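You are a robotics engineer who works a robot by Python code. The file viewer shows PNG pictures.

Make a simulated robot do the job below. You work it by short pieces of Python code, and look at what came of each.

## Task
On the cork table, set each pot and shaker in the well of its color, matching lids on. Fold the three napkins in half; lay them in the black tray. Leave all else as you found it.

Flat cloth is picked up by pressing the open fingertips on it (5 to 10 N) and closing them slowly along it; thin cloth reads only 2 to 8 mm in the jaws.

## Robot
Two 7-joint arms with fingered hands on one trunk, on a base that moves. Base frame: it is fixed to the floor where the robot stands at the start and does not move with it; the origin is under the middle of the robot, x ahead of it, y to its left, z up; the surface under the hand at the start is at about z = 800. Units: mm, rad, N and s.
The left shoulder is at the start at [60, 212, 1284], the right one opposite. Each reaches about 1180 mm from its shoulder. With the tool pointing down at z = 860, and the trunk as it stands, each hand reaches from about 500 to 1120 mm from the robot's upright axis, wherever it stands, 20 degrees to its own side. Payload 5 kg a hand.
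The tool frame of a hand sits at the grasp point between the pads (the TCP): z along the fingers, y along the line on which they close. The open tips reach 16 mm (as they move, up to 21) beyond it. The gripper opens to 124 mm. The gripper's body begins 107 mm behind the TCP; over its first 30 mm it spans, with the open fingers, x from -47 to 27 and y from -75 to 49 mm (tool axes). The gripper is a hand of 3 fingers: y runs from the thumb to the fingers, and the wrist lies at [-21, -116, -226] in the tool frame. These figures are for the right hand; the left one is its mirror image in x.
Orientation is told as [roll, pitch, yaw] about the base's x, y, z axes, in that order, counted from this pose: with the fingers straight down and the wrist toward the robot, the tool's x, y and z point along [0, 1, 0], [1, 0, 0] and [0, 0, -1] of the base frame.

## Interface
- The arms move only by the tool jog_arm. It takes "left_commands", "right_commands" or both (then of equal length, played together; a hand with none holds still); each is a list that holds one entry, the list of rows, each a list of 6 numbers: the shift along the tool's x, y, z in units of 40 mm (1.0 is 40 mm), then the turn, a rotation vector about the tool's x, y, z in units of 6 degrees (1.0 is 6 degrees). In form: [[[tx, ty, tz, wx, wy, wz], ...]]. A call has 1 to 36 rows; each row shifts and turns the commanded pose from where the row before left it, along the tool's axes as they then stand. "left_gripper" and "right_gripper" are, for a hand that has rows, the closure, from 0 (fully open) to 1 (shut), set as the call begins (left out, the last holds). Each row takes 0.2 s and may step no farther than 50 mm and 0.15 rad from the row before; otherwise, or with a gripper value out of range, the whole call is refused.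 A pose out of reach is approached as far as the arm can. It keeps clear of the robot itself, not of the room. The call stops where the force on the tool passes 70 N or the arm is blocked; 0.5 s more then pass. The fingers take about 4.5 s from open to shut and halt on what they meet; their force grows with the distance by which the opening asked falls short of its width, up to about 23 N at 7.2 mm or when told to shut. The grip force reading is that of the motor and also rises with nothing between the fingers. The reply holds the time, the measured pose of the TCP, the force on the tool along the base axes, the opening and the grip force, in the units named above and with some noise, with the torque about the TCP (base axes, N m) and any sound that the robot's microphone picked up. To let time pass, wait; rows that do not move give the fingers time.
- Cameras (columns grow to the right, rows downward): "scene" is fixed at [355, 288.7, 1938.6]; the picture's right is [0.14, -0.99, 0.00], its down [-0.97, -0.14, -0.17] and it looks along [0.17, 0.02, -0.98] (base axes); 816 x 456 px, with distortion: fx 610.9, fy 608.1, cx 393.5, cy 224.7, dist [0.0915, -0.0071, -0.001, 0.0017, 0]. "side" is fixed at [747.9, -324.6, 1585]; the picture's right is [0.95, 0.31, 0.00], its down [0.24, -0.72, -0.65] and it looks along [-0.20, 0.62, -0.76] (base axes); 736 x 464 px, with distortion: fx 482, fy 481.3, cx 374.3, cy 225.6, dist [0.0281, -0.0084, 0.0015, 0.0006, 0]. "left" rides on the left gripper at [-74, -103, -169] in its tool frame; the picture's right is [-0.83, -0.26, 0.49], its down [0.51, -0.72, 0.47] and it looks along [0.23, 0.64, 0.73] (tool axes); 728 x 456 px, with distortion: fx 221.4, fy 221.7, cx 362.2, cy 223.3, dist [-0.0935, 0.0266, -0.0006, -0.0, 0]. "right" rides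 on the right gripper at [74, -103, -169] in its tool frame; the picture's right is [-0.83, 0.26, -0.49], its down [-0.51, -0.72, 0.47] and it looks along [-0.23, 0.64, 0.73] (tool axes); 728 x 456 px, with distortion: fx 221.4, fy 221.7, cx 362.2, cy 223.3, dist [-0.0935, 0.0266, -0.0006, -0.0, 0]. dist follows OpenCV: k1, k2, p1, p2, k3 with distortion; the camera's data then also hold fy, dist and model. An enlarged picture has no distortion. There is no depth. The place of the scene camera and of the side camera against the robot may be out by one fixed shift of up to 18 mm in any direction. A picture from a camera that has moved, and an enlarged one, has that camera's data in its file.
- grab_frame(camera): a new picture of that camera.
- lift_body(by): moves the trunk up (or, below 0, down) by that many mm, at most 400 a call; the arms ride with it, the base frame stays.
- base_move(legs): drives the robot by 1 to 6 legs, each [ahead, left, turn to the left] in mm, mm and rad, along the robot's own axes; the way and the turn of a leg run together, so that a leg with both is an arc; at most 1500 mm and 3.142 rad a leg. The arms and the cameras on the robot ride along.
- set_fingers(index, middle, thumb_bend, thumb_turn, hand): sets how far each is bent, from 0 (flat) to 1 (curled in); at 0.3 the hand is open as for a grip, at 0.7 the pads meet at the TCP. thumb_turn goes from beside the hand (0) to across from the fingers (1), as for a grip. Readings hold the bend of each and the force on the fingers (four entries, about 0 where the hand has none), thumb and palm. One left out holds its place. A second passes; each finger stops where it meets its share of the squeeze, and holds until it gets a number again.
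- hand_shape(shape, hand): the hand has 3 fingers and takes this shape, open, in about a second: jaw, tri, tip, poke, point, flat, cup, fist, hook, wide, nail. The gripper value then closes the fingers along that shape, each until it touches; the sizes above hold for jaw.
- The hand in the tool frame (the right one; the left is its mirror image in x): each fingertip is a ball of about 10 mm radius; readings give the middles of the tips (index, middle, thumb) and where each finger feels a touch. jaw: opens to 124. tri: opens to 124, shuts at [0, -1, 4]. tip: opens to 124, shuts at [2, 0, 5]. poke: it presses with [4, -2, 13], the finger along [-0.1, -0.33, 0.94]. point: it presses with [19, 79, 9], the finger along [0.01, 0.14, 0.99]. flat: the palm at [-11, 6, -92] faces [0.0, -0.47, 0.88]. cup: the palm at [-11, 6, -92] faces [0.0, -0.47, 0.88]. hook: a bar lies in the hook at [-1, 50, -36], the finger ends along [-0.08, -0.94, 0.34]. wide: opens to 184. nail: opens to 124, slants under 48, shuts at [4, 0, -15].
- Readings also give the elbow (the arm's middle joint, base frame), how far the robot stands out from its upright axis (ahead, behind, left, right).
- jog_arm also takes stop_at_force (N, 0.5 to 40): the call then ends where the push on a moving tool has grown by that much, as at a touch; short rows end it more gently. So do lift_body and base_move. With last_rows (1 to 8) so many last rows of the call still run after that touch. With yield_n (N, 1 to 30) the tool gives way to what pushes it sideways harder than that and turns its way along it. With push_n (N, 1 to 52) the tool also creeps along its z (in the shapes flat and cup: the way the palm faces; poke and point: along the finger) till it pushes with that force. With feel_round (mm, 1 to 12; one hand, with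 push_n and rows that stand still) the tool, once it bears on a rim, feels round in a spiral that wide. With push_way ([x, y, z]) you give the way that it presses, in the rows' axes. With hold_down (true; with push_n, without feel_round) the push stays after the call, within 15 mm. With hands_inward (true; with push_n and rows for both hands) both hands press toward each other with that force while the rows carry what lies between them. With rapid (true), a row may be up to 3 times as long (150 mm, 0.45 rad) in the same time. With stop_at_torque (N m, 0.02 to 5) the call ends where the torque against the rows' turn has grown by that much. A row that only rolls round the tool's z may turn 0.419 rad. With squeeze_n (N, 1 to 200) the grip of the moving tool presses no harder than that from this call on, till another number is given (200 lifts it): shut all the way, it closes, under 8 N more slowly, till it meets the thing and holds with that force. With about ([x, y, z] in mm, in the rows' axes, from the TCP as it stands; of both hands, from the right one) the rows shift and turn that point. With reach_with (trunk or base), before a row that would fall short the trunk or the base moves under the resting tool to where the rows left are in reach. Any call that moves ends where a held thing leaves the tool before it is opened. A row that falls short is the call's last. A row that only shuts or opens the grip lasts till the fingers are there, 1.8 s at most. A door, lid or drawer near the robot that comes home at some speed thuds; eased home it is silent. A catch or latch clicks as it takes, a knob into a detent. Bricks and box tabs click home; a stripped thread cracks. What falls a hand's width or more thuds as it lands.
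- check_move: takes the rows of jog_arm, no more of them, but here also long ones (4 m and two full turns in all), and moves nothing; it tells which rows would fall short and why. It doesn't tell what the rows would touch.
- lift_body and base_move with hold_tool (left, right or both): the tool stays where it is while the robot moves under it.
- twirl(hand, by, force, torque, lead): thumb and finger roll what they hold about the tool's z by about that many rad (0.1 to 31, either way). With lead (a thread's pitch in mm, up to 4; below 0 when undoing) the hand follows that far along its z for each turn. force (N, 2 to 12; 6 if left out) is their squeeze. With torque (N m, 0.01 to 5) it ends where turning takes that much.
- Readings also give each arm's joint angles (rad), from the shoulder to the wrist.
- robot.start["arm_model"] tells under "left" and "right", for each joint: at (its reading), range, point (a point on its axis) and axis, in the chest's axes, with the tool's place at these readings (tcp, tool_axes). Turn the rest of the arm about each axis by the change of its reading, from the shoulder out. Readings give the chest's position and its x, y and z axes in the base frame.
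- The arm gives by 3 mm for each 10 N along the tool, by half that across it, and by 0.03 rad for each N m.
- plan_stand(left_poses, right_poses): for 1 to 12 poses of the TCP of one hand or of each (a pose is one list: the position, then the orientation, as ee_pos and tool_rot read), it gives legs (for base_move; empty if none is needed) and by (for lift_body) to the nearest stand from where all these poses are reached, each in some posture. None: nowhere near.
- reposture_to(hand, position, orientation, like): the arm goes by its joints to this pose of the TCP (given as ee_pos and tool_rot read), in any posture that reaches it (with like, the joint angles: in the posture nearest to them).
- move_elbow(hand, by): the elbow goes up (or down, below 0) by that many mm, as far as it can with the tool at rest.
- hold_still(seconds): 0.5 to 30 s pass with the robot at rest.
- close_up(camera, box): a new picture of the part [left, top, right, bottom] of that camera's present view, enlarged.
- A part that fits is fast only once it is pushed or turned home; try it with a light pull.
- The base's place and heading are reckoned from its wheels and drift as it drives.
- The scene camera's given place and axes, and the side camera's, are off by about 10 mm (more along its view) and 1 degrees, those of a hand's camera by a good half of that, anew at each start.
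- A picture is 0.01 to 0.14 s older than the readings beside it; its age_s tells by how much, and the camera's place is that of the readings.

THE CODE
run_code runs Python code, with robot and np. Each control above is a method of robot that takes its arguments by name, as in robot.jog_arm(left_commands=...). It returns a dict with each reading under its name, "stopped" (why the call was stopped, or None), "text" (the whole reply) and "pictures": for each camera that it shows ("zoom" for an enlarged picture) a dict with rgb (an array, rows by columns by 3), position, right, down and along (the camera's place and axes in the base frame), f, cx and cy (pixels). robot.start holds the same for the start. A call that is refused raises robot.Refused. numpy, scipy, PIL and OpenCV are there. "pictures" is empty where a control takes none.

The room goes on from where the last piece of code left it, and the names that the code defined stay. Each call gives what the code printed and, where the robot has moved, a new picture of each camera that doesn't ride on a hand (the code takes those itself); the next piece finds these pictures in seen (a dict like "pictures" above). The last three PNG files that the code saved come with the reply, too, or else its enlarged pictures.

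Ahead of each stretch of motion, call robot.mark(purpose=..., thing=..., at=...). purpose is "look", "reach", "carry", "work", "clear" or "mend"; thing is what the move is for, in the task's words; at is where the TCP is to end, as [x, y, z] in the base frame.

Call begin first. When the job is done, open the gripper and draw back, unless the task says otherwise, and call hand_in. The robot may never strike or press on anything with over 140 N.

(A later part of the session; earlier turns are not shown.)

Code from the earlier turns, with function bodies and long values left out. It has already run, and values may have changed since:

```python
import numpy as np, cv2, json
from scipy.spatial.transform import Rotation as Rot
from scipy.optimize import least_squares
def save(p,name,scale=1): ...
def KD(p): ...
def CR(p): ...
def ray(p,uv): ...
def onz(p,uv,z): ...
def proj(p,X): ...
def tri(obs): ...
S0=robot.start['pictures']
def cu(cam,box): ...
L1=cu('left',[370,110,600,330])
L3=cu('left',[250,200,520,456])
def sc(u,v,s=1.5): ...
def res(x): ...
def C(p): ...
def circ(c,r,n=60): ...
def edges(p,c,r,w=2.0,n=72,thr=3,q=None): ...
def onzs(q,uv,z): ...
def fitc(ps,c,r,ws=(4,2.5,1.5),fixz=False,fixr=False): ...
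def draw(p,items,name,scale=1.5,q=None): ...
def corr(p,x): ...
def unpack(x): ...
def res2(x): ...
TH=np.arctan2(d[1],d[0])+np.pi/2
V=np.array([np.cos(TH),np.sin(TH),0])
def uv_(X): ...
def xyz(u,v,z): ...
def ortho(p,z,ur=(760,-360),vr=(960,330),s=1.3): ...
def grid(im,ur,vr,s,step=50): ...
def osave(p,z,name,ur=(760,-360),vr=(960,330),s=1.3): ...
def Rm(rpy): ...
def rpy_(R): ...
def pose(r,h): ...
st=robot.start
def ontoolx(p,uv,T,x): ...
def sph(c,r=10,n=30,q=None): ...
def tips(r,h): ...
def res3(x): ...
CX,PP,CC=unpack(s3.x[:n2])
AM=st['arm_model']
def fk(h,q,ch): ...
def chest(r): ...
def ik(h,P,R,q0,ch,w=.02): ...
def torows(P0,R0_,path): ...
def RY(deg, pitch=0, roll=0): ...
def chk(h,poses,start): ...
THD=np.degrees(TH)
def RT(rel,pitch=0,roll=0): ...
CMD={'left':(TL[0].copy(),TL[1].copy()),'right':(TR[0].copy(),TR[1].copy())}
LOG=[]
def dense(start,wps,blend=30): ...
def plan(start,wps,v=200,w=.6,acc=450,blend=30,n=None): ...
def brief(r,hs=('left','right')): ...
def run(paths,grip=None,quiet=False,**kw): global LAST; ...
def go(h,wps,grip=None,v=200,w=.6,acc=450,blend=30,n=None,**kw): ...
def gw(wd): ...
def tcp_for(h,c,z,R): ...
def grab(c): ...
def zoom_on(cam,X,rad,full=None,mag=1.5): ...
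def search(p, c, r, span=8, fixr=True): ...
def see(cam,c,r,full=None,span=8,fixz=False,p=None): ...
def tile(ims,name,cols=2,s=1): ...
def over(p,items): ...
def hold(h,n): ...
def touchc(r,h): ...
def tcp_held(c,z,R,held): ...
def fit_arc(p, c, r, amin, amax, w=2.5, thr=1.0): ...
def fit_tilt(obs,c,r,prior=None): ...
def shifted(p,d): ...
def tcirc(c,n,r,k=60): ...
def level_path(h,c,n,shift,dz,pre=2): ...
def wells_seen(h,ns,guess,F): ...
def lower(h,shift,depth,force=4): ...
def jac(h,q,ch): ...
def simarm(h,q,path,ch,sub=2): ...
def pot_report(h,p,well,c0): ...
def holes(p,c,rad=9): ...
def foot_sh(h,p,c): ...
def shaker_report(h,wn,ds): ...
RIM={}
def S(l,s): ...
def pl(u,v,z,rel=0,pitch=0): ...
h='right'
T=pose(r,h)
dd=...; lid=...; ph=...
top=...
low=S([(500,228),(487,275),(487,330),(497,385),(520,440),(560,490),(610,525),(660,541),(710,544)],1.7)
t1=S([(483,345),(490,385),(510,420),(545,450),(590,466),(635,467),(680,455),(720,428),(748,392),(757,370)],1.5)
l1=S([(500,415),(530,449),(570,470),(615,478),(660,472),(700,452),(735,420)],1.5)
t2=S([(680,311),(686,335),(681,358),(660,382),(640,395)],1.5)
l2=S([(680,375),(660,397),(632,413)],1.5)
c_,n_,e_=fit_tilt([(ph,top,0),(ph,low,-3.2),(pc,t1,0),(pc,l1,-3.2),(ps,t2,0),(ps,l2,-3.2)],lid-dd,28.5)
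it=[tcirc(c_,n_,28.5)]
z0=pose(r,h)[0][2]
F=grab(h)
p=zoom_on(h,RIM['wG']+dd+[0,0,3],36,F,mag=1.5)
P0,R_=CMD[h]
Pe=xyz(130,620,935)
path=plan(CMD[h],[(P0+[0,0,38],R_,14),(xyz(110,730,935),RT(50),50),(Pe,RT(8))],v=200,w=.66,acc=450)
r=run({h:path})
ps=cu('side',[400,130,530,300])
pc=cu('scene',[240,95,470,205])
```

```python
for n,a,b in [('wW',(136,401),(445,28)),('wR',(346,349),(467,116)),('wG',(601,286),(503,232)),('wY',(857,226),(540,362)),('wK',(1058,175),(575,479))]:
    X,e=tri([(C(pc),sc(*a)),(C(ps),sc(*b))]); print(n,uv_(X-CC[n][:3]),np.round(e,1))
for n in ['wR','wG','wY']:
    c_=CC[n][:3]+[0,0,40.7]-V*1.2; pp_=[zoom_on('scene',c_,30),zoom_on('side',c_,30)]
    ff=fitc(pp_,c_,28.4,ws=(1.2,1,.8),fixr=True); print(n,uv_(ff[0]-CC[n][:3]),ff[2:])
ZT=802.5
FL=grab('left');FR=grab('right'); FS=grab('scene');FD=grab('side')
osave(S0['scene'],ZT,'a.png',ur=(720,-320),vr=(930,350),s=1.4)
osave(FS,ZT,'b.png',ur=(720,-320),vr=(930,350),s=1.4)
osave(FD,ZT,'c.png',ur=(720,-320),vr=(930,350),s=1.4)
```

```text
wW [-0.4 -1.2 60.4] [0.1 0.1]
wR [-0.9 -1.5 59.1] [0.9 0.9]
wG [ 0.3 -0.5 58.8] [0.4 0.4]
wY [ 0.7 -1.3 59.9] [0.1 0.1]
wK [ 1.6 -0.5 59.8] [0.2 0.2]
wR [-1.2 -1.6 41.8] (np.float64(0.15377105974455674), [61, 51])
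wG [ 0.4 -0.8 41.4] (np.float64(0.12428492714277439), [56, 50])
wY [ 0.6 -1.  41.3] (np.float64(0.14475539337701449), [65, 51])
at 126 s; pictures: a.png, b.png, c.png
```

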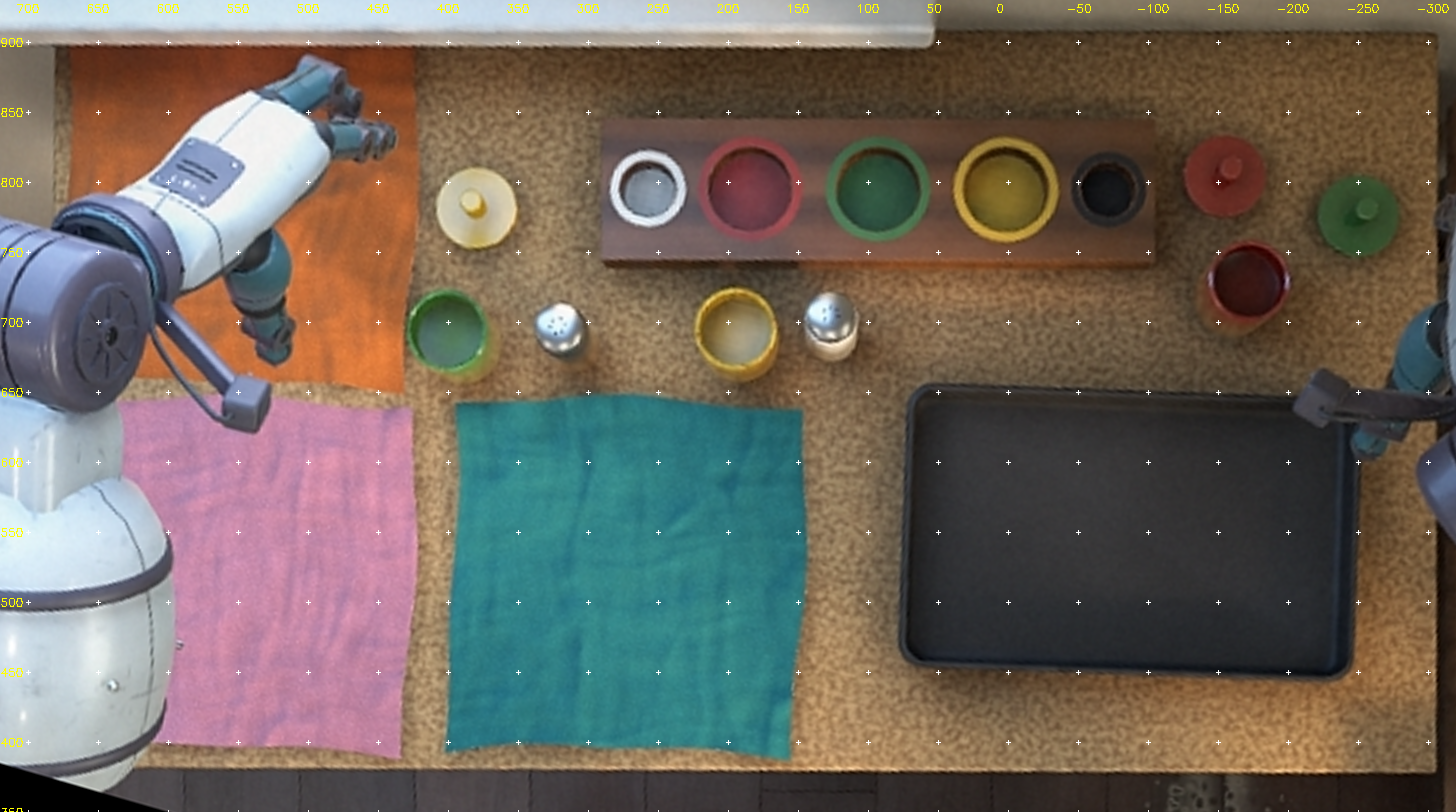

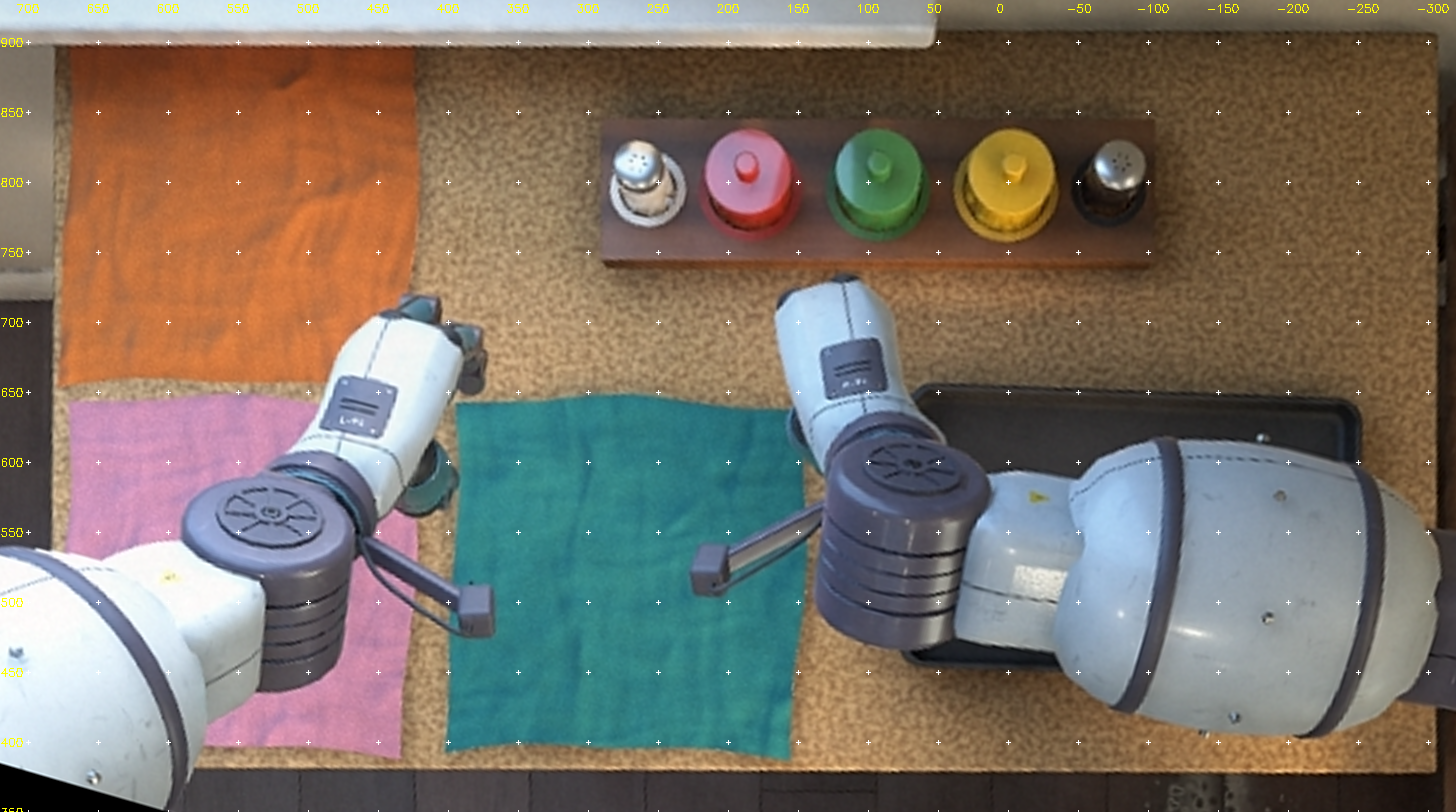

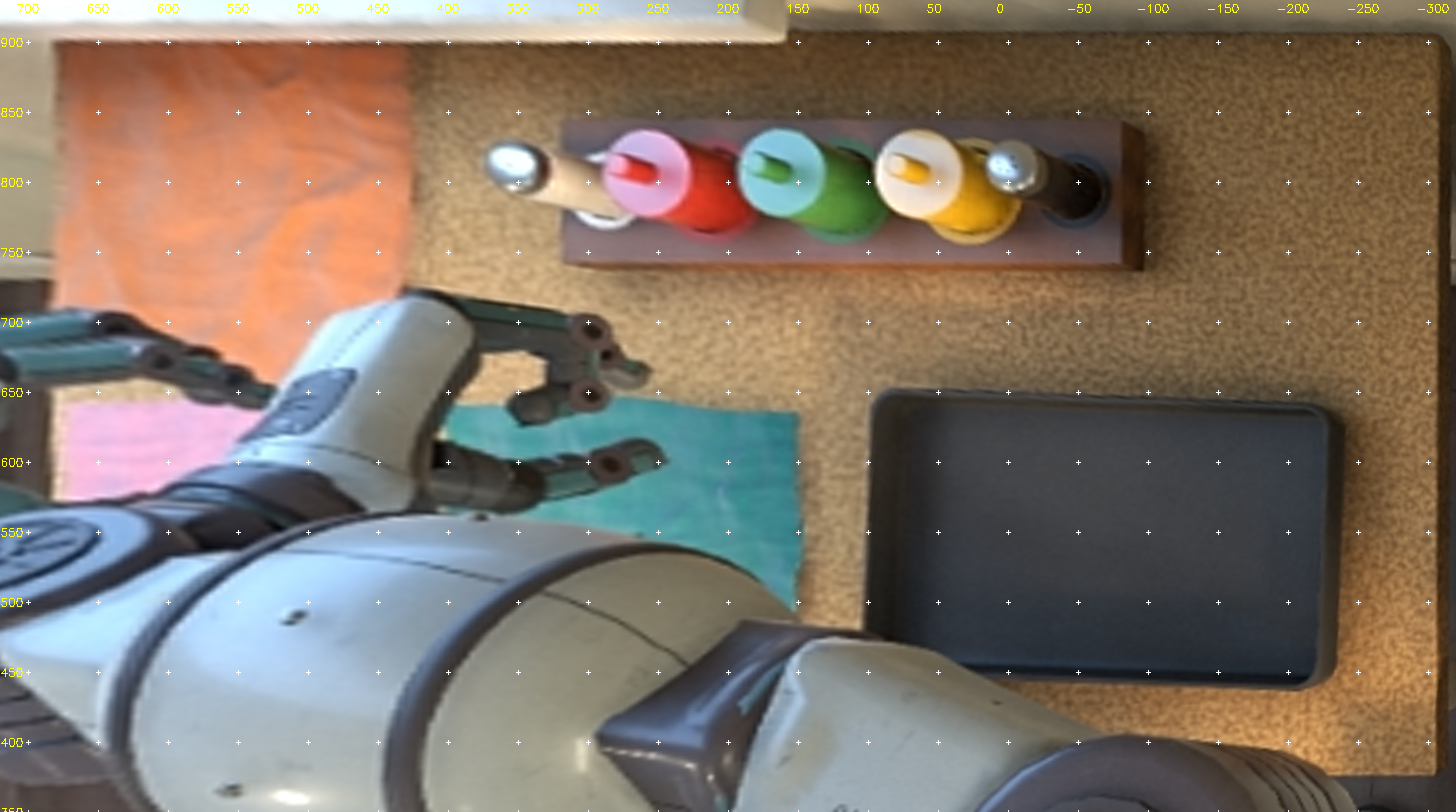

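```python
print('orange far corners',uv_(onz(C(L1),sc(132,383),804)),uv_(onz(C(L3),sc(455,90),804)),uv_(onz(C(L3),sc(262,298),804)))
def tf_chest(ub,vb,rel,ch=None):
    ch=ch or chest(st); Q=Rot.from_euler('z',THD+rel,degrees=True).as_matrix(); b0=np.array([4.2,-1.2,0])
    return xyz(ub,vb,0)+Q@(ch[0]-b0),Q@ch[1]
def pair(u,v,z,ang=0,hw=97,yaw=8,pitch=0):
    a=np.radians(ang); d=np.array([np.cos(a),-np.sin(a)])
    return {'left':(xyz(u+hw*d[0],v+hw*d[1],z),RT(ang-yaw,pitch)),'right':(xyz(u-hw*d[0],v-hw*d[1],z),RT(ang+yaw,pitch))}
def ik_e(h,P,R,q0,ch,ez):
    rg=np.array(AM[h]['range']); q0=np.clip(np.array(q0,float),rg[:,0]+.03,rg[:,1]-.03)
    def f(q):
        p,r,pts=fk(h,q,ch); return np.r_[(p-P)/100,Rot.from_matrix(r@R.T).as_rotvec()*2,(q-q0)*.002,(pts[3][2]-ez)/3000]
    s=least_squares(f,q0,bounds=(rg[:,0]+.02,rg[:,1]-.02)); return s.x,np.linalg.norm(s.fun[:6])*100,fk(h,s.x,ch)[2]
Q0={'left':[.5,.8,0,2.,.5,-1.4,.7],'right':[.5,.8,0,2.,.5,-1.4,.7]}
Q0['right']=r['right_joint angles']
for ub,vb in [(240,-80),(240,-150)]:
    ch=tf_chest(ub,vb,0); print('stand',ub,vb)
    for nm,a in [('teal',(272,518,816)),('pink',(550,518,816)),('pink up',(550,518,970)),('orange',(550,775,816)),('tray up',(-82,620,970)),('tray end',(-82,500,830))]:
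        for hh,(P,R) in pair(*a).items():
            q,e,pts=ik_e(hh,P,R,Q0[hh],ch,1080); print('  ',nm,hh,np.round(q,2).tolist(),round(e,1),uv_(pts[3])-[ub,vb,0])
pt=cu('side',[270,200,420,390]);pt['cam']='side'; save(pt,'a.png',1.5)
```

```text
orange far corners [424.3 899.8 804. ] [425.4 898.8 804. ] [656.8 907.  804. ]
stand 240 -80
   teal left [1.26, 0.91, -1.34, 2.17, 0.44, -1.24, 1.19] 0.0 [ 568.7  304.9 1079.6]
   teal right [1.37, 0.79, -1.46, 2.14, 0.42, -1.32, 1.3] 0.0 [-524.1  356.6 1080.1]
   pink left [0.42, 1.15, -0.3, 2.04, 0.77, -0.94, 0.51] 0.0 [ 645.7   93.6 1079.9]
   pink right [1.54, 0.19, -1.65, 1.81, 0.47, -1.49, 1.55] 0.0 [-265.6  486.8 1080. ]
   pink up left [0.48, 1.12, -0.02, 2.16, 0.96, -1.27, 0.43] 0.0 [ 644.2  108.2 1080. ]
   pink up right [1.52, 0.16, -1.33, 1.93, 0.53, -1.77, 1.35] 0.0 [-252.   488.4 1080.1]
   orange left [1.25, 0.87, -0.92, 1.35, 0.97, -0.89, 0.26] 0.0 [ 559.8  317.3 1079.7]
   orange right [1.52, 0.02, -1.36, 1.09, 0.54, -1.14, 1.02] 0.0 [-185.4  489.7 1080.1]
   tray up left [1.51, 0.1, -1.23, 1.67, 0.5, -1.64, 1.16] 0.0 [ 228.6  490.  1079.8]
   tray up right [0.86, 1.06, -0.34, 1.9, 0.97, -1.25, 0.34] 0.0 [-622.3  194.2 1080.2]
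   tray end left [1.54, 0.16, -1.64, 1.83, 0.47, -1.54, 1.57] 0.0 [ 254.3  488.3 1079.7]
   tray end right [0.29, 1.15, -0.14, 2.07, 0.81, -0.96, 0.46] 0.0 [-644.7   68.2 1080.1]
stand 240 -150
   teal left [1.31, 0.84, -1.31, 2.0, 0.51, -1.18, 1.1] 0.0 [ 547.2  333.2 1079.6]
   teal right [1.39, 0.73, -1.41, 1.98, 0.49, -1.24, 1.2] 0.0 [-504.8  375.5 1080.1]
   pink left [0.73, 1.12, -0.57, 1.88, 0.82, -0.93, 0.48] 0.0 [ 635.   158.3 1079.8]
   pink right [1.53, 0.18, -1.58, 1.65, 0.49, -1.4, 1.42] 0.0 [-260.2  487.5 1080. ]
   pink up left [0.77, 1.09, -0.28, 2.0, 0.96, -1.27, 0.39] 0.0 [ 631.6  171.8 1079.9]
   pink up right [1.51, 0.15, -1.26, 1.77, 0.52, -1.68, 1.22] 0.0 [-246.6  488.9 1080.1]
   orange left [1.35, 0.72, -0.92, 1.07, 1.02, -0.88, 0.09] 0.0 [ 506.2  376.3 1079.6]
   orange right [1.49, -0.14, -1.11, 0.74, 0.44, -1.03, 0.76] 0.0 [-112.6  479.3 1080.3]
   tray up left [1.5, 0.05, -1.15, 1.48, 0.48, -1.55, 1.02] 0.0 [ 205.6  490.3 1079.8]
   tray up right [1.06, 0.98, -0.49, 1.72, 0.96, -1.25, 0.27] 0.0 [-596.9  254.5 1080.2]
   tray end left [1.53, 0.16, -1.57, 1.68, 0.49, -1.45, 1.44] 0.0 [ 251.9  488.5 1079.7]
   tray end right [0.62, 1.13, -0.43, 1.92, 0.85, -0.95, 0.44] 0.0 [-637.7  135.  1080.2]
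at 126 s; pictures: a.png
```

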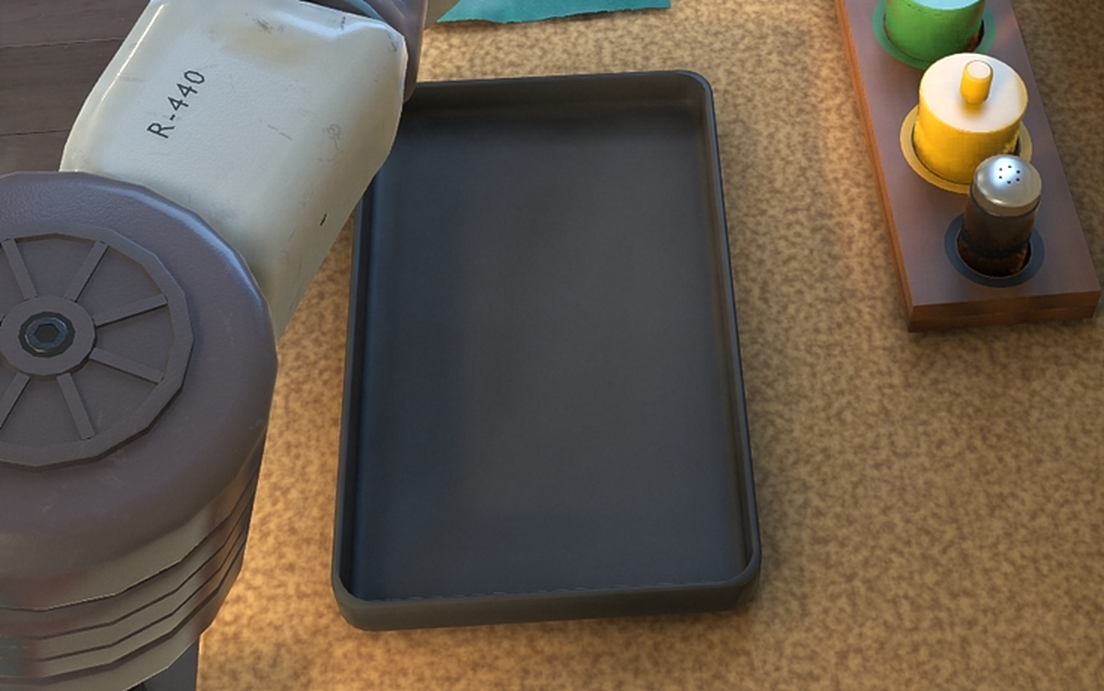

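```python
bx,by,bh=r['robot x, y, heading']; tgt=xyz(240,-110,0)[:2]; th=TH-bh; d=tgt-[bx,by]
a=-(bh+th/2); leg=np.array([[np.cos(a),-np.sin(a)],[np.sin(a),np.cos(a)]])@d/np.sinc(th/2/np.pi); print(leg,th)
robot.mark(purpose='reach',thing='teal napkin',at=[float(a) for a in xyz(175,516,817)])
r=robot.base_move(legs=[[float(leg[0]),float(leg[1]),float(th)]],hold_tool='both'); LAST=r; LOG.append(r); brief(r); print(r['robot x, y, heading'],uv_(np.r_[r['robot x, y, heading'][:2],0]),r['chest position'])
FL=grab('left');FR=grab('right'); tile([FL['rgb'],FR['rgb']],'a.png')
```

```text
[-160.6  216.7] 0.4017618724622738
t 128.0 stopped: None []
  left uvz [369.6 598.7 929.1] err [-1.8  1.  -0.9] [0.002, 0.004, 0.003] F [0.1, 0.1, 0.1] w 41.0 gf 0.1 [0.1, 0.1, 0.0, 0.0, 0.1, 0.0] elbow [ 698.1  267.8 1406. ] q [0.239, 1.868, -0.372, 2.307, 0.635, -0.709, 1.435]
  right uvz [132.  619.9 934.4] err [-0.9  1.8 -0.6] [0.0, 0.0, 0.005] F [-0.4, -0.1, -0.1] w 29.6 gf 0.1 [0.0, 0.0, 0.0, 0.1, 0.1, 0.1] elbow [-334.   397.8 1171.9] q [1.731, 0.227, -1.604, 1.895, 0.702, -1.377, 1.318]
[-54.4, 64.4, 0.127] [ 80.6 -24.7   0. ] [-13.6, 70.0, 1292.9]
at 128 s; pictures: scene, side, a.png
```

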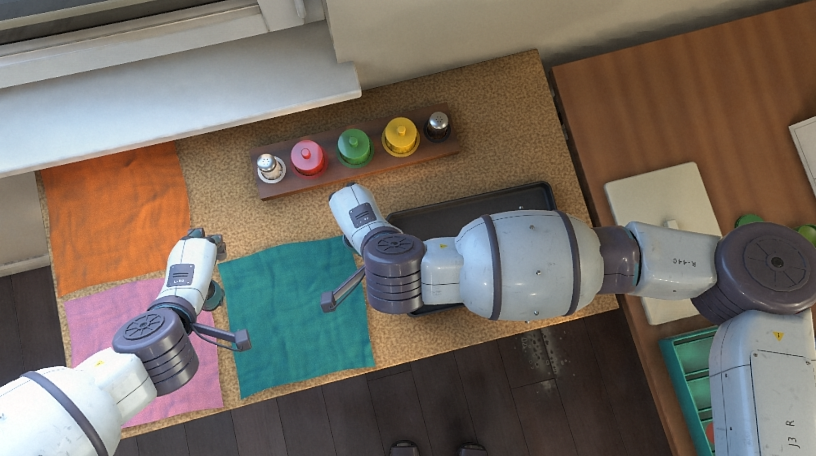

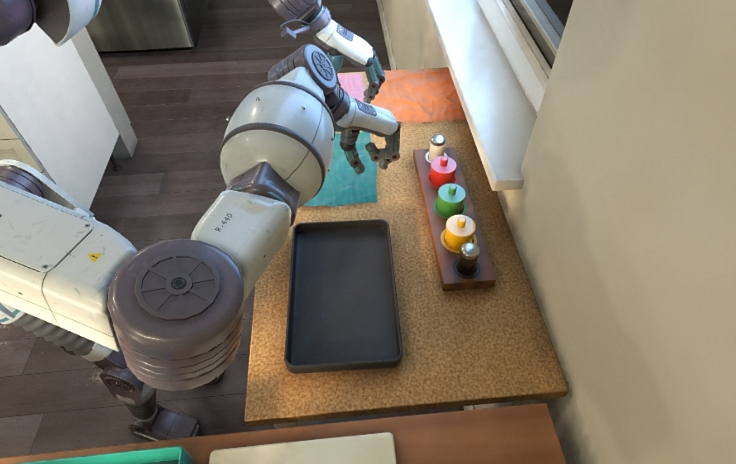

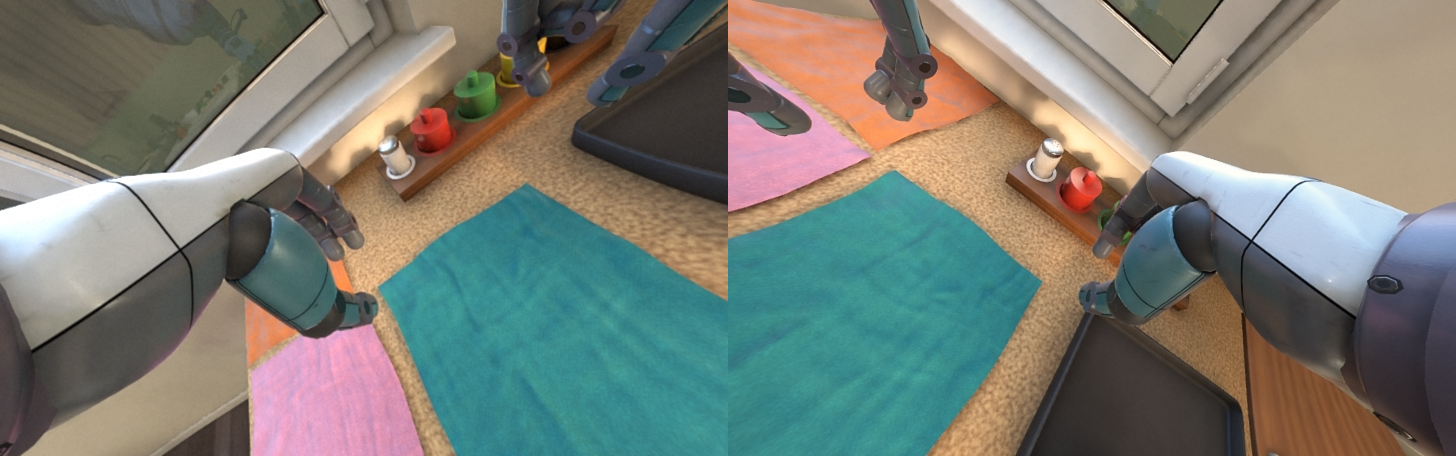

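```python
print(r['text'])
```

```text
t: 128.0
left_ee_pos: [405.4, 575.1, 929.1]
left_tool_rot: [0.003, 0.003, 0.267]
left_wrist_force: [0.1, 0.1, 0.1]
left_torque: [-0.02, 0.03, 0.0]
left_grip_width: 41.0
left_gripper_force: 0.1
left_shape: jaw
left_bend: [0.56, 0.56, 0.57, 1.0]
left_finger forces: [0.1, 0.1, 0.0, 0.0, 0.1, 0.0]
left_fingertips: [[-9.0, 31.7, 5.0], [15.8, 32.2, 4.5], [0.2, -32.8, 4.1]]
left_joint angles: [0.239, 1.868, -0.372, 2.307, 0.635, -0.709, 1.435]
left_elbow: [-28.0, 747.2, 1406.0]
right_ee_pos: [518.2, 364.9, 934.4]
right_tool_rot: [0.0, 0.0, 0.548]
right_wrist_force: [-0.4, -0.1, -0.1]
right_torque: [0.01, -0.05, -0.02]
right_grip_width: 29.6
right_gripper_force: 0.1
right_shape: tip
right_bend: [0.6, 0.93, 0.6, 1.0]
right_finger forces: [0.0, 0.0, 0.0, 0.1, 0.1, 0.1]
right_fingertips: [[1.7, 24.1, 5.2], [-12.1, -4.3, -56.5], [-0.3, -26.3, 3.6]]
right_joint angles: [1.731, 0.227, -1.604, 1.895, 0.702, -1.377, 1.318]
right_elbow: [497.0, -150.9, 1171.9]
trunk travel left (down, up): [-476.0, 88.0]
robot x, y, heading: [-54.4, 64.4, 0.127]
stands out: [670.0, 260.0, 760.0, 350.0]
chest position: [-13.6, 70.0, 1292.9]
chest axes: [[0.9139, 0.117, -0.3888], [-0.1269, 0.9919, 0.0002], [0.3857, 0.0491, 0.9213]]
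cut short: leg 1
at 128 s; pictures: none, as the robot has not moved
```

```python
def leg_to(r,tgt,hd):
    bx,by,bh=r['robot x, y, heading']; th=hd-bh; d=np.array(tgt[:2])-[bx,by]; a=-(bh+th/2)
    l=np.array([[np.cos(a),-np.sin(a)],[np.sin(a),np.cos(a)]])@d/np.sinc(th/2/np.pi); return [float(l[0]),float(l[1]),float(th)]
lg=leg_to(r,xyz(240,-115,0),TH); print(lg)
r=robot.base_move(legs=[lg],hold_tool='both'); LAST=r; LOG.append(r); brief(r); print(r['robot x, y, heading'],uv_(np.r_[r['robot x, y, heading'][:2],0]),r['chest position'],r['text'].splitlines()[-1])
```

```text
[-111.75757154629801, 145.89447747259646, 0.2767618724622738]
t 135.9 stopped: None []
  left uvz [375.2 597.7 928.8] err [-5.   5.7 -1.2] [0.004, 0.001, 0.01] F [-0.1, 0.1, 0.2] w 41.0 gf 0.1 [0.0, 0.0, 0.0, 0.1, 0.0, 0.0] elbow [ 711.   319.  1434.8] q [-0.728, 2.534, 0.684, 1.995, 0.805, -0.73, 1.682]
  right uvz [137.5 619.7 934.1] err [-3.2  6.8 -0.9] [0.002, 0.004, 0.01] F [-0.5, -0.1, -0.2] w 29.6 gf 0.0 [0.0, 0.1, 0.1, 0.1, 0.1, 0.0] elbow [-287.   295.1 1205. ] q [1.74, 0.805, -1.557, 1.936, 0.789, -1.164, 1.143]
[-204.2, 177.1, 0.407] [ 243.1 -118.2    0. ] [-164.1, 193.5, 1293.4] chest axes: [[0.8453, 0.3668, -0.3884], [-0.398, 0.9174, 0.0003], [0.3564, 0.1543, 0.9215]]
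at 136 s; pictures: scene, side
```

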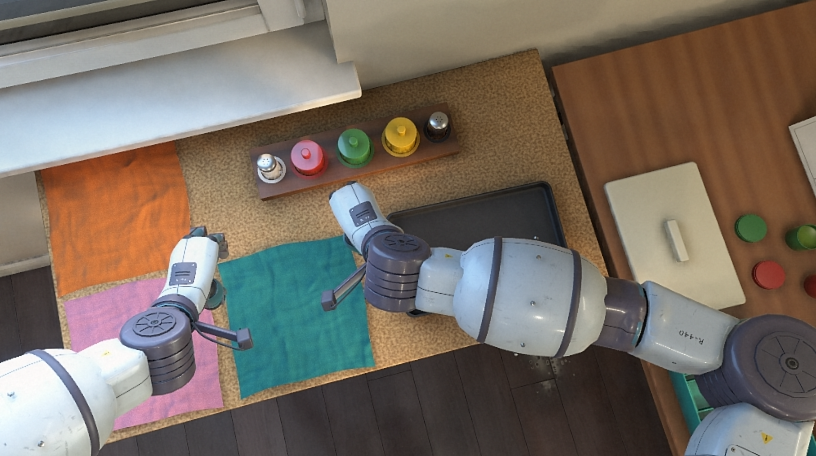

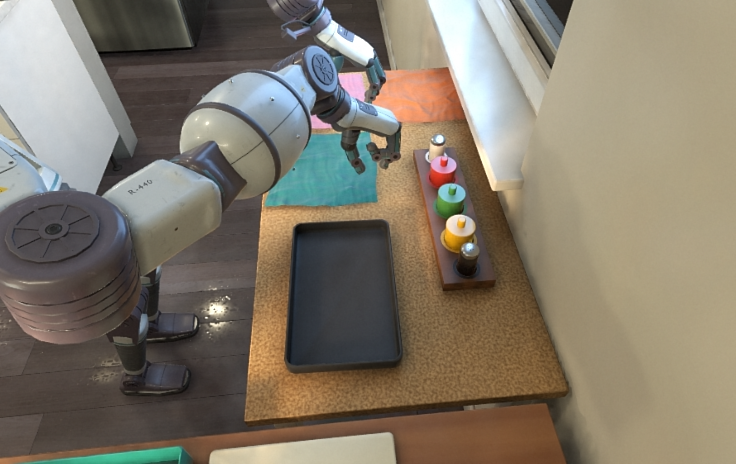

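```python
for hh in CMD: CMD[hh]=pose(r,hh)
ch=chest(r); ql=np.array(r['left_joint angles'])
for nm,a in [('teal',(272,518,900)),('pink',(550,518,900))]:
    P,R=pair(*a)['left']
    for ez in (1100,1200):
        q,e,pts=ik_e('left',P,R,Q0['left'],ch,ez); print(nm,ez,q.round(2).tolist())
        for t in np.linspace(0,1,6):
            p_,R_,pts=fk('left',ql+(q-ql)*t,ch); print('    ',uv_(p_),'z axis',np.round(uv_(R_[:,2]),2).tolist(),'elbow',uv_(pts[3]))
tp=pair(272,518,816); print(chk('left',[tp['left'],pair(272,560,970)['left'],pair(-82,620,970)['left'],pair(-82,500,830)['left']],CMD['left'])['text'])
```

```text
teal 1100 [1.33, 0.88, -1.21, 2.17, 0.6, -1.34, 1.09]
     [374.5 597.1 929.2] z axis [0.0, -0.0, -1.0] elbow [ 710.7  319.3 1434.9]
     [ 686.5  596.  1022.5] z axis [0.23, 0.1, -0.97] elbow [ 834.7  157.3 1483.7]
     [ 837.1  499.8 1002.9] z axis [0.22, 0.04, -0.97] elbow [ 912.    15.8 1408.9]
     [789.7 458.5 906.6] z axis [0.06, -0.02, -1.0] elbow [ 932.2  -25.1 1260.7]
     [598.  492.4 858.1] z axis [-0.06, -0.05, -1.0] elbow [ 893.8   56.6 1131. ]
     [369. 518. 900.] z axis [-0.0, 0.0, -1.0] elbow [ 804.1  212.8 1099.7]
teal 1200 [1.71, 0.92, -1.65, 2.17, 0.64, -1.2, 1.31]
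     [374.5 597.1 929.2] z axis [0.0, -0.0, -1.0] elbow [ 710.7  319.3 1434.9]
     [ 710.6  589.4 1032.6] z axis [0.21, 0.1, -0.97] elbow [ 834.5  142.6 1498.9]
     [ 853.9  484.1 1001.1] z axis [0.15, 0.06, -0.99] elbow [ 912.    -4.4 1419.1]
     [772.2 457.9 895.4] z axis [-0.06, 0.02, -1.0] elbow [ 932.6  -25.8 1269. ]
     [559.6 500.3 859.9] z axis [-0.17, -0.03, -0.99] elbow [ 896.7   85.9 1168.1]
     [369. 518. 900.] z axis [-0.0, 0.0, -1.0] elbow [ 813.6  248.3 1199.5]
pink 1100 [0.61, 1.17, -0.33, 2.04, 0.89, -1.07, 0.48]
     [374.5 597.1 929.2] z axis [0.0, -0.0, -1.0] elbow [ 710.7  319.3 1434.9]
     [ 600.   618.1 1009.5] z axis [0.19, 0.09, -0.98] elbow [ 813.9  201.5 1469.2]
     [ 757.1  568.1 1036.3] z axis [0.26, 0.07, -0.96] elbow [ 888.3   81.6 1435.2]
     [ 817.5  510.6 1000.2] z axis [0.21, 0.01, -0.98] elbow [ 927.6   -3.7 1342.4]
     [775.4 492.1 937.2] z axis [0.11, -0.01, -0.99] elbow [ 928.3  -28.3 1218.2]
     [647. 518. 900.] z axis [-0.0, 0.0, -1.0] elbow [ 890.5   15.  1099.9]
pink 1200 [1.08, 1.36, -0.94, 2.04, 0.92, -0.88, 0.67]
     [374.5 597.1 929.2] z axis [0.0, -0.0, -1.0] elbow [ 710.7  319.3 1434.9]
     [ 628.9  614.7 1021.9] z axis [0.22, 0.09, -0.97] elbow [ 804.1  192.  1498.9]
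     [ 798.9  550.3 1052.9] z axis [0.27, 0.06, -0.96] elbow [ 875.5   62.8 1481.2]
     [ 851.3  488.2 1006.5] z axis [0.19, 0.01, -0.98] elbow [ 919.4  -20.9 1397. ]
     [788.8 481.2 935.2] z axis [0.07, -0.01, -1.0] elbow [ 933.2  -29.8 1286.6]
     [647. 518. 900.] z axis [-0.0, 0.0, -1.0] elbow [ 916.7   36.4 1199.4]
left hand would fall short: row 3, 4 (row 3: joint 1, 2 at its end (1 is at the shoulder); short by 220.0 mm and 0.0 rad; another posture of the arm reaches the last pose; with reach_with the robot looks for a place from which the rows are in reach)
left fingertips at the last pose, as now bent (base frame): [[487.0, 210.0, 826.0], [480.0, 234.0, 826.0], [422.0, 202.0, 827.0]]
at 136 s; pictures: scene, side
```

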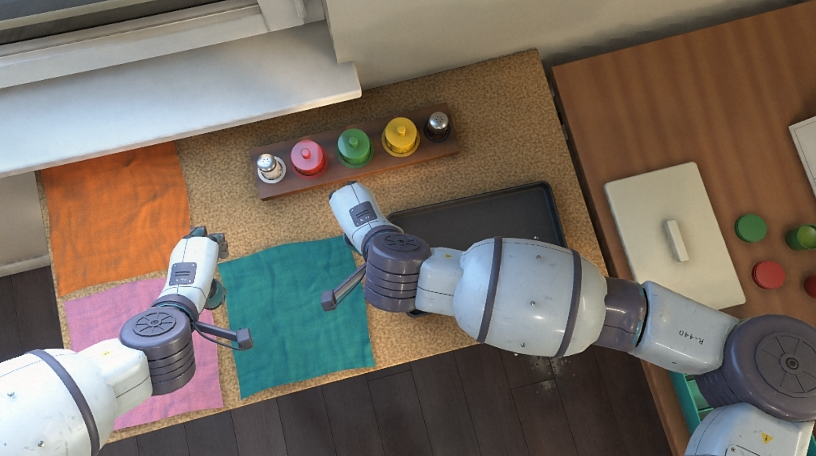

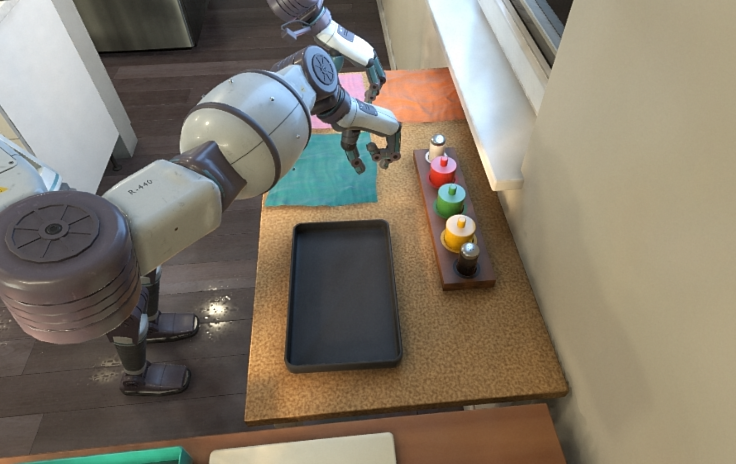

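```python
P,R=pair(550,518,905)['left']; q,e,pts=ik_e('left',P,R,Q0['left'],ch,1075); print(q.round(2))
robot.mark(purpose='reach',thing='pink napkin',at=[float(a) for a in pair(550,518,817)['left'][0]])
try:
    r=robot.reposture_to(hand='left',position=[float(a) for a in P],orientation=[float(a) for a in rpy_(R)],like=[float(a) for a in q]); LAST=r; LOG.append(r)
    CMD['left']=(P,R); brief(r); print(r['text'].splitlines()[-1])
except robot.Refused as ex: print('refused',ex)
```

```text
[ 0.6  1.1 -0.2  2.   0.9 -1.1  0.4]
t 141.2 stopped: None []
  left uvz [646.8 518.4 904.9] err [ 0.4  0.  -0.1] [0.001, 0.0, 0.001] F [-0.2, 0.1, 0.1] w 41.0 gf 0.2 [0.0, 0.0, 0.1, 0.0, 0.0, 0.1] elbow [ 878.5   13.1 1073.1] q [0.576, 1.107, -0.248, 2.049, 0.88, -1.141, 0.433]
  right uvz [138.  619.5 934.1] err [-0.4  0.4  0. ] [-0.002, -0.001, 0.0] F [-0.3, 0.4, 0.0] w 29.6 gf 0.1 [0.0, 0.0, 0.0, 0.0, 0.0, 0.0] elbow [-286.   295.4 1204.9] q [1.74, 0.803, -1.559, 1.936, 0.787, -1.164, 1.143]
chest axes: [[0.8455, 0.3669, -0.388], [-0.398, 0.9174, 0.0001], [0.356, 0.1544, 0.9217]]
at 141 s; pictures: scene, side
```

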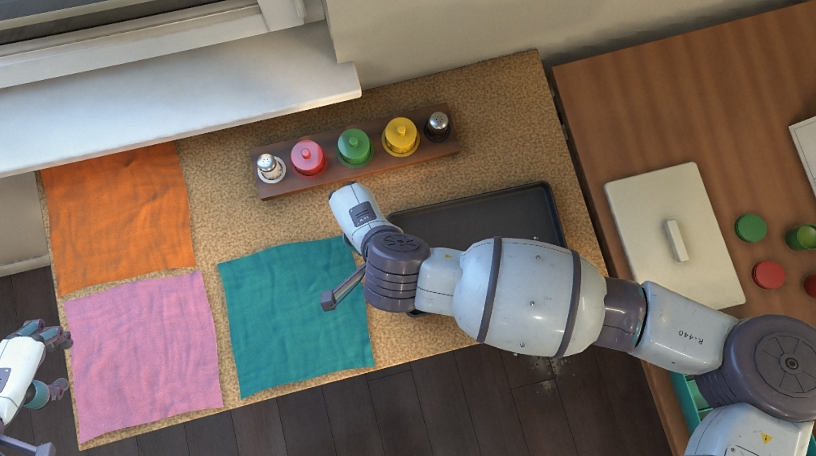

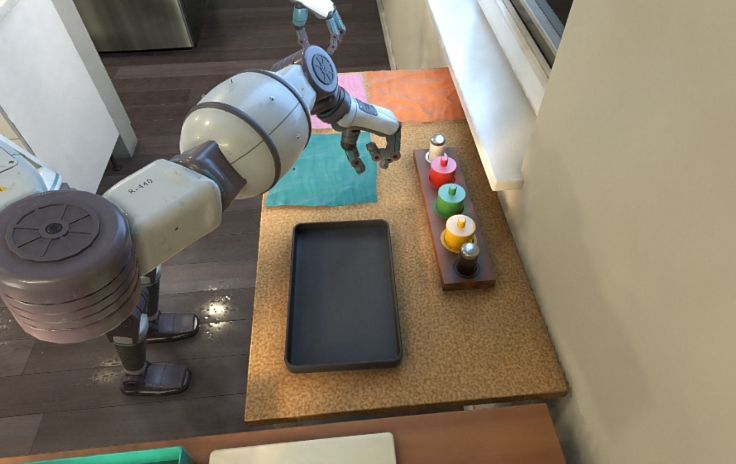

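```python
ZN=804.
NP=cu('scene',[20,255,240,456]);NP['cam']='scene'; NO=cu('scene',[20,125,220,310]);NO['cam']='scene'; NT=cu('scene',[205,220,390,410]);NT['cam']='scene'
FL=grab('left');FR=grab('right')
ur=(720,380);vr=(700,360);s_=2.0
A=grid(ortho(NP,ZN,ur,vr,s_),ur,vr,s_); B=grid(ortho(FL,ZN-2,ur,vr,s_),ur,vr,s_); save(np.hstack([A,B]),'a.png')
ur=(720,380);vr=(940,600)
A=grid(ortho(NO,ZN,ur,vr,s_),ur,vr,s_); B=grid(ortho(FR,ZN,ur,vr,s_),ur,vr,s_); save(np.hstack([A,B]),'b.png')
ds=wells_seen('right',['wW','wR'],[-2,6,0],FR)
for k in ds: print(uv_(ds[k]))
tile([FL['rgb'],FR['rgb']],'c.png')
```

```text
wW diff [-6.9  2.3  2.4] 0.23 [26]
wR diff [-3.2  3.2 -2.3] 0.22 [25]
[ 4.8 -5.5  2.4]
[ 4.2 -1.7 -2.3]
at 141 s; pictures: a.png, b.png, c.png
```

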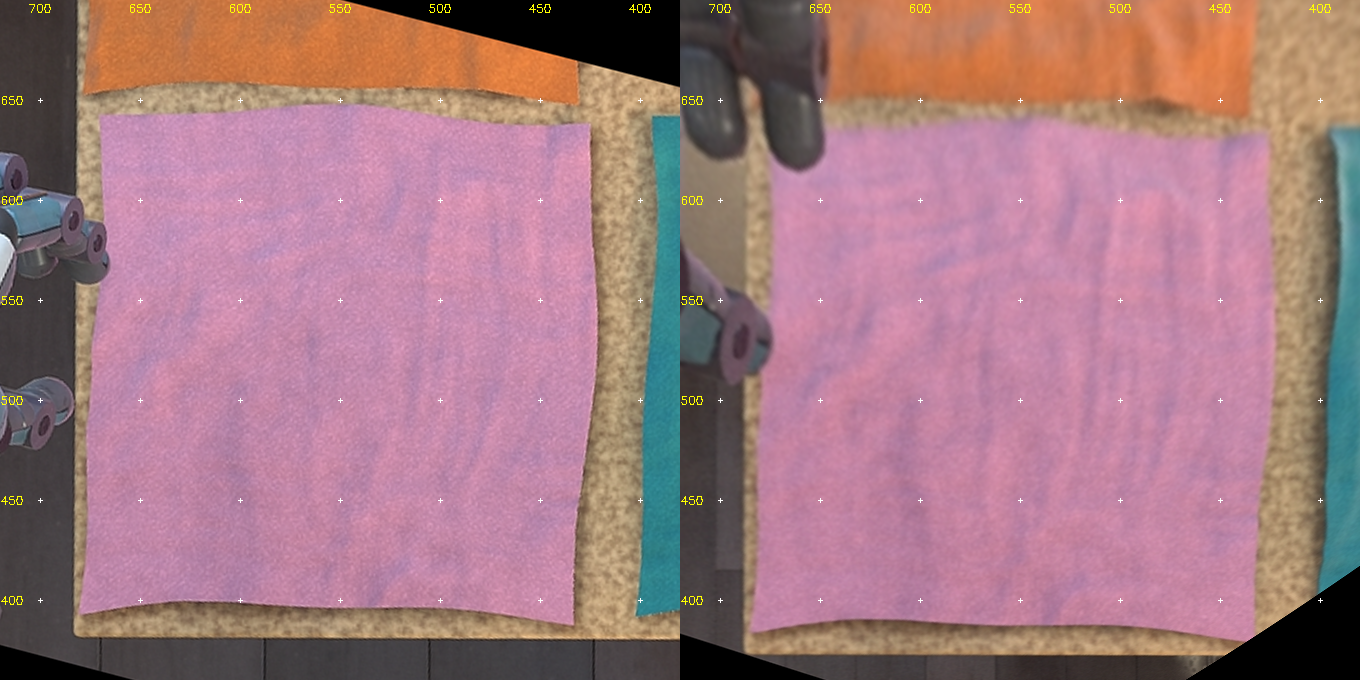

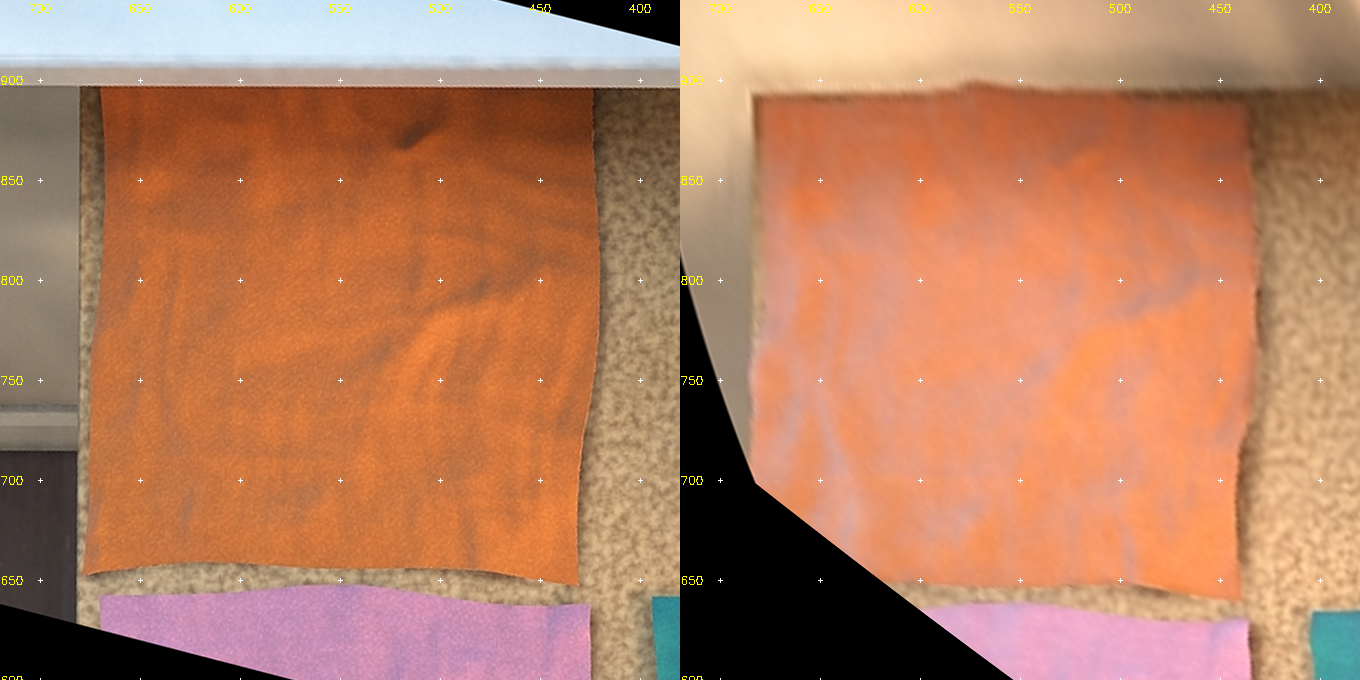

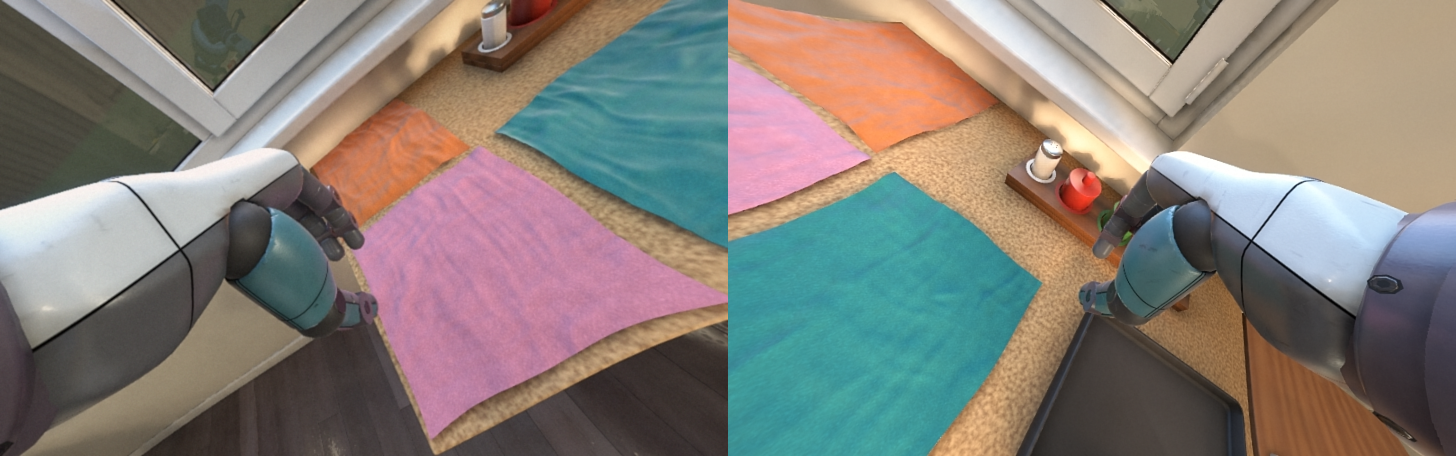

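```python
def plan2(wl,wr,v=200,acc=450,w=.6,n=None,blend=30):
    n=n or max(len(plan(CMD['left'],wl,v,w,acc,blend)),len(plan(CMD['right'],wr,v,w,acc,blend)))
    return {'left':plan(CMD['left'],wl,v,w,acc,blend,n),'right':plan(CMD['right'],wr,v,w,acc,blend,n)}
def chk2(paths):
    rr=robot.check_move(**{hh+'_commands':[torows(*CMD[hh],p)] for hh,p in paths.items()}); return ' | '.join(l for l in rr['text'].splitlines() if 'fingertips' not in l)
PIT=1.3
def hp(hh,u,v,z,ang=0,pitch=PIT,yaw=8): return (xyz(u,v,z),RT(ang+(-yaw if hh=='left' else yaw),pitch))
paths=plan2([hp('left',650,511,870)],[hp('right',440,515,900),hp('right',456,507,870)],v=170,n=15,blend=50); print(chk2(paths))
robot.mark(purpose='reach',thing='pink napkin',at=[float(a) for a in xyz(456,507,817)])
r=robot.hand_shape(shape='jaw',hand='right'); LAST=r
r=run(paths,grip=gw(44))
for hh in CMD: print(r[hh+'_fingertips'])
FL=grab('left');FR=grab('right')
ur=(720,380);vr=(700,360);s_=2.0
save(np.hstack([grid(ortho(F_,z_,ur,vr,s_),ur,vr,s_) for F_,z_ in ((FL,802),(FR,804))]),'a.png'); tile([FL['rgb'],FR['rgb']],'c.png')
```

```text
every row is in reach
t 145.7 stopped: None []
  left uvz [650.4 511.4 870. ] err [0.3 0.5 0. ] [0.0, -0.0, 0.003] F [0.1, -0.1, 0.3] w 41.0 gf 0.1 [0.1, 0.0, 0.0, 0.0, 0.0, 0.0] elbow [ 877.4   -4.4 1065.9] q [0.49, 1.101, -0.234, 2.039, 0.827, -1.051, 0.438]
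  right uvz [456.6 507.4 869.2] err [ 0.1  0.7 -0.8] [-0.006, -0.0, -0.004] F [-0.3, 0.0, -0.1] w 44.8 gf 0.2 [0.1, 0.0, 0.1, 0.0, 0.0, 0.0] elbow [ -21.6  391.9 1122.1] q [1.623, 0.19, -1.634, 1.819, 0.541, -1.51, 1.546]
[[-9.0, 31.7, 5.0], [15.8, 32.2, 4.5], [0.2, -32.8, 4.1]]
[[8.1, 30.8, 5.7], [-16.4, 32.5, 3.7], [0.2, -32.6, 4.2]]
at 146 s; pictures: scene, side, a.png, c.png
```

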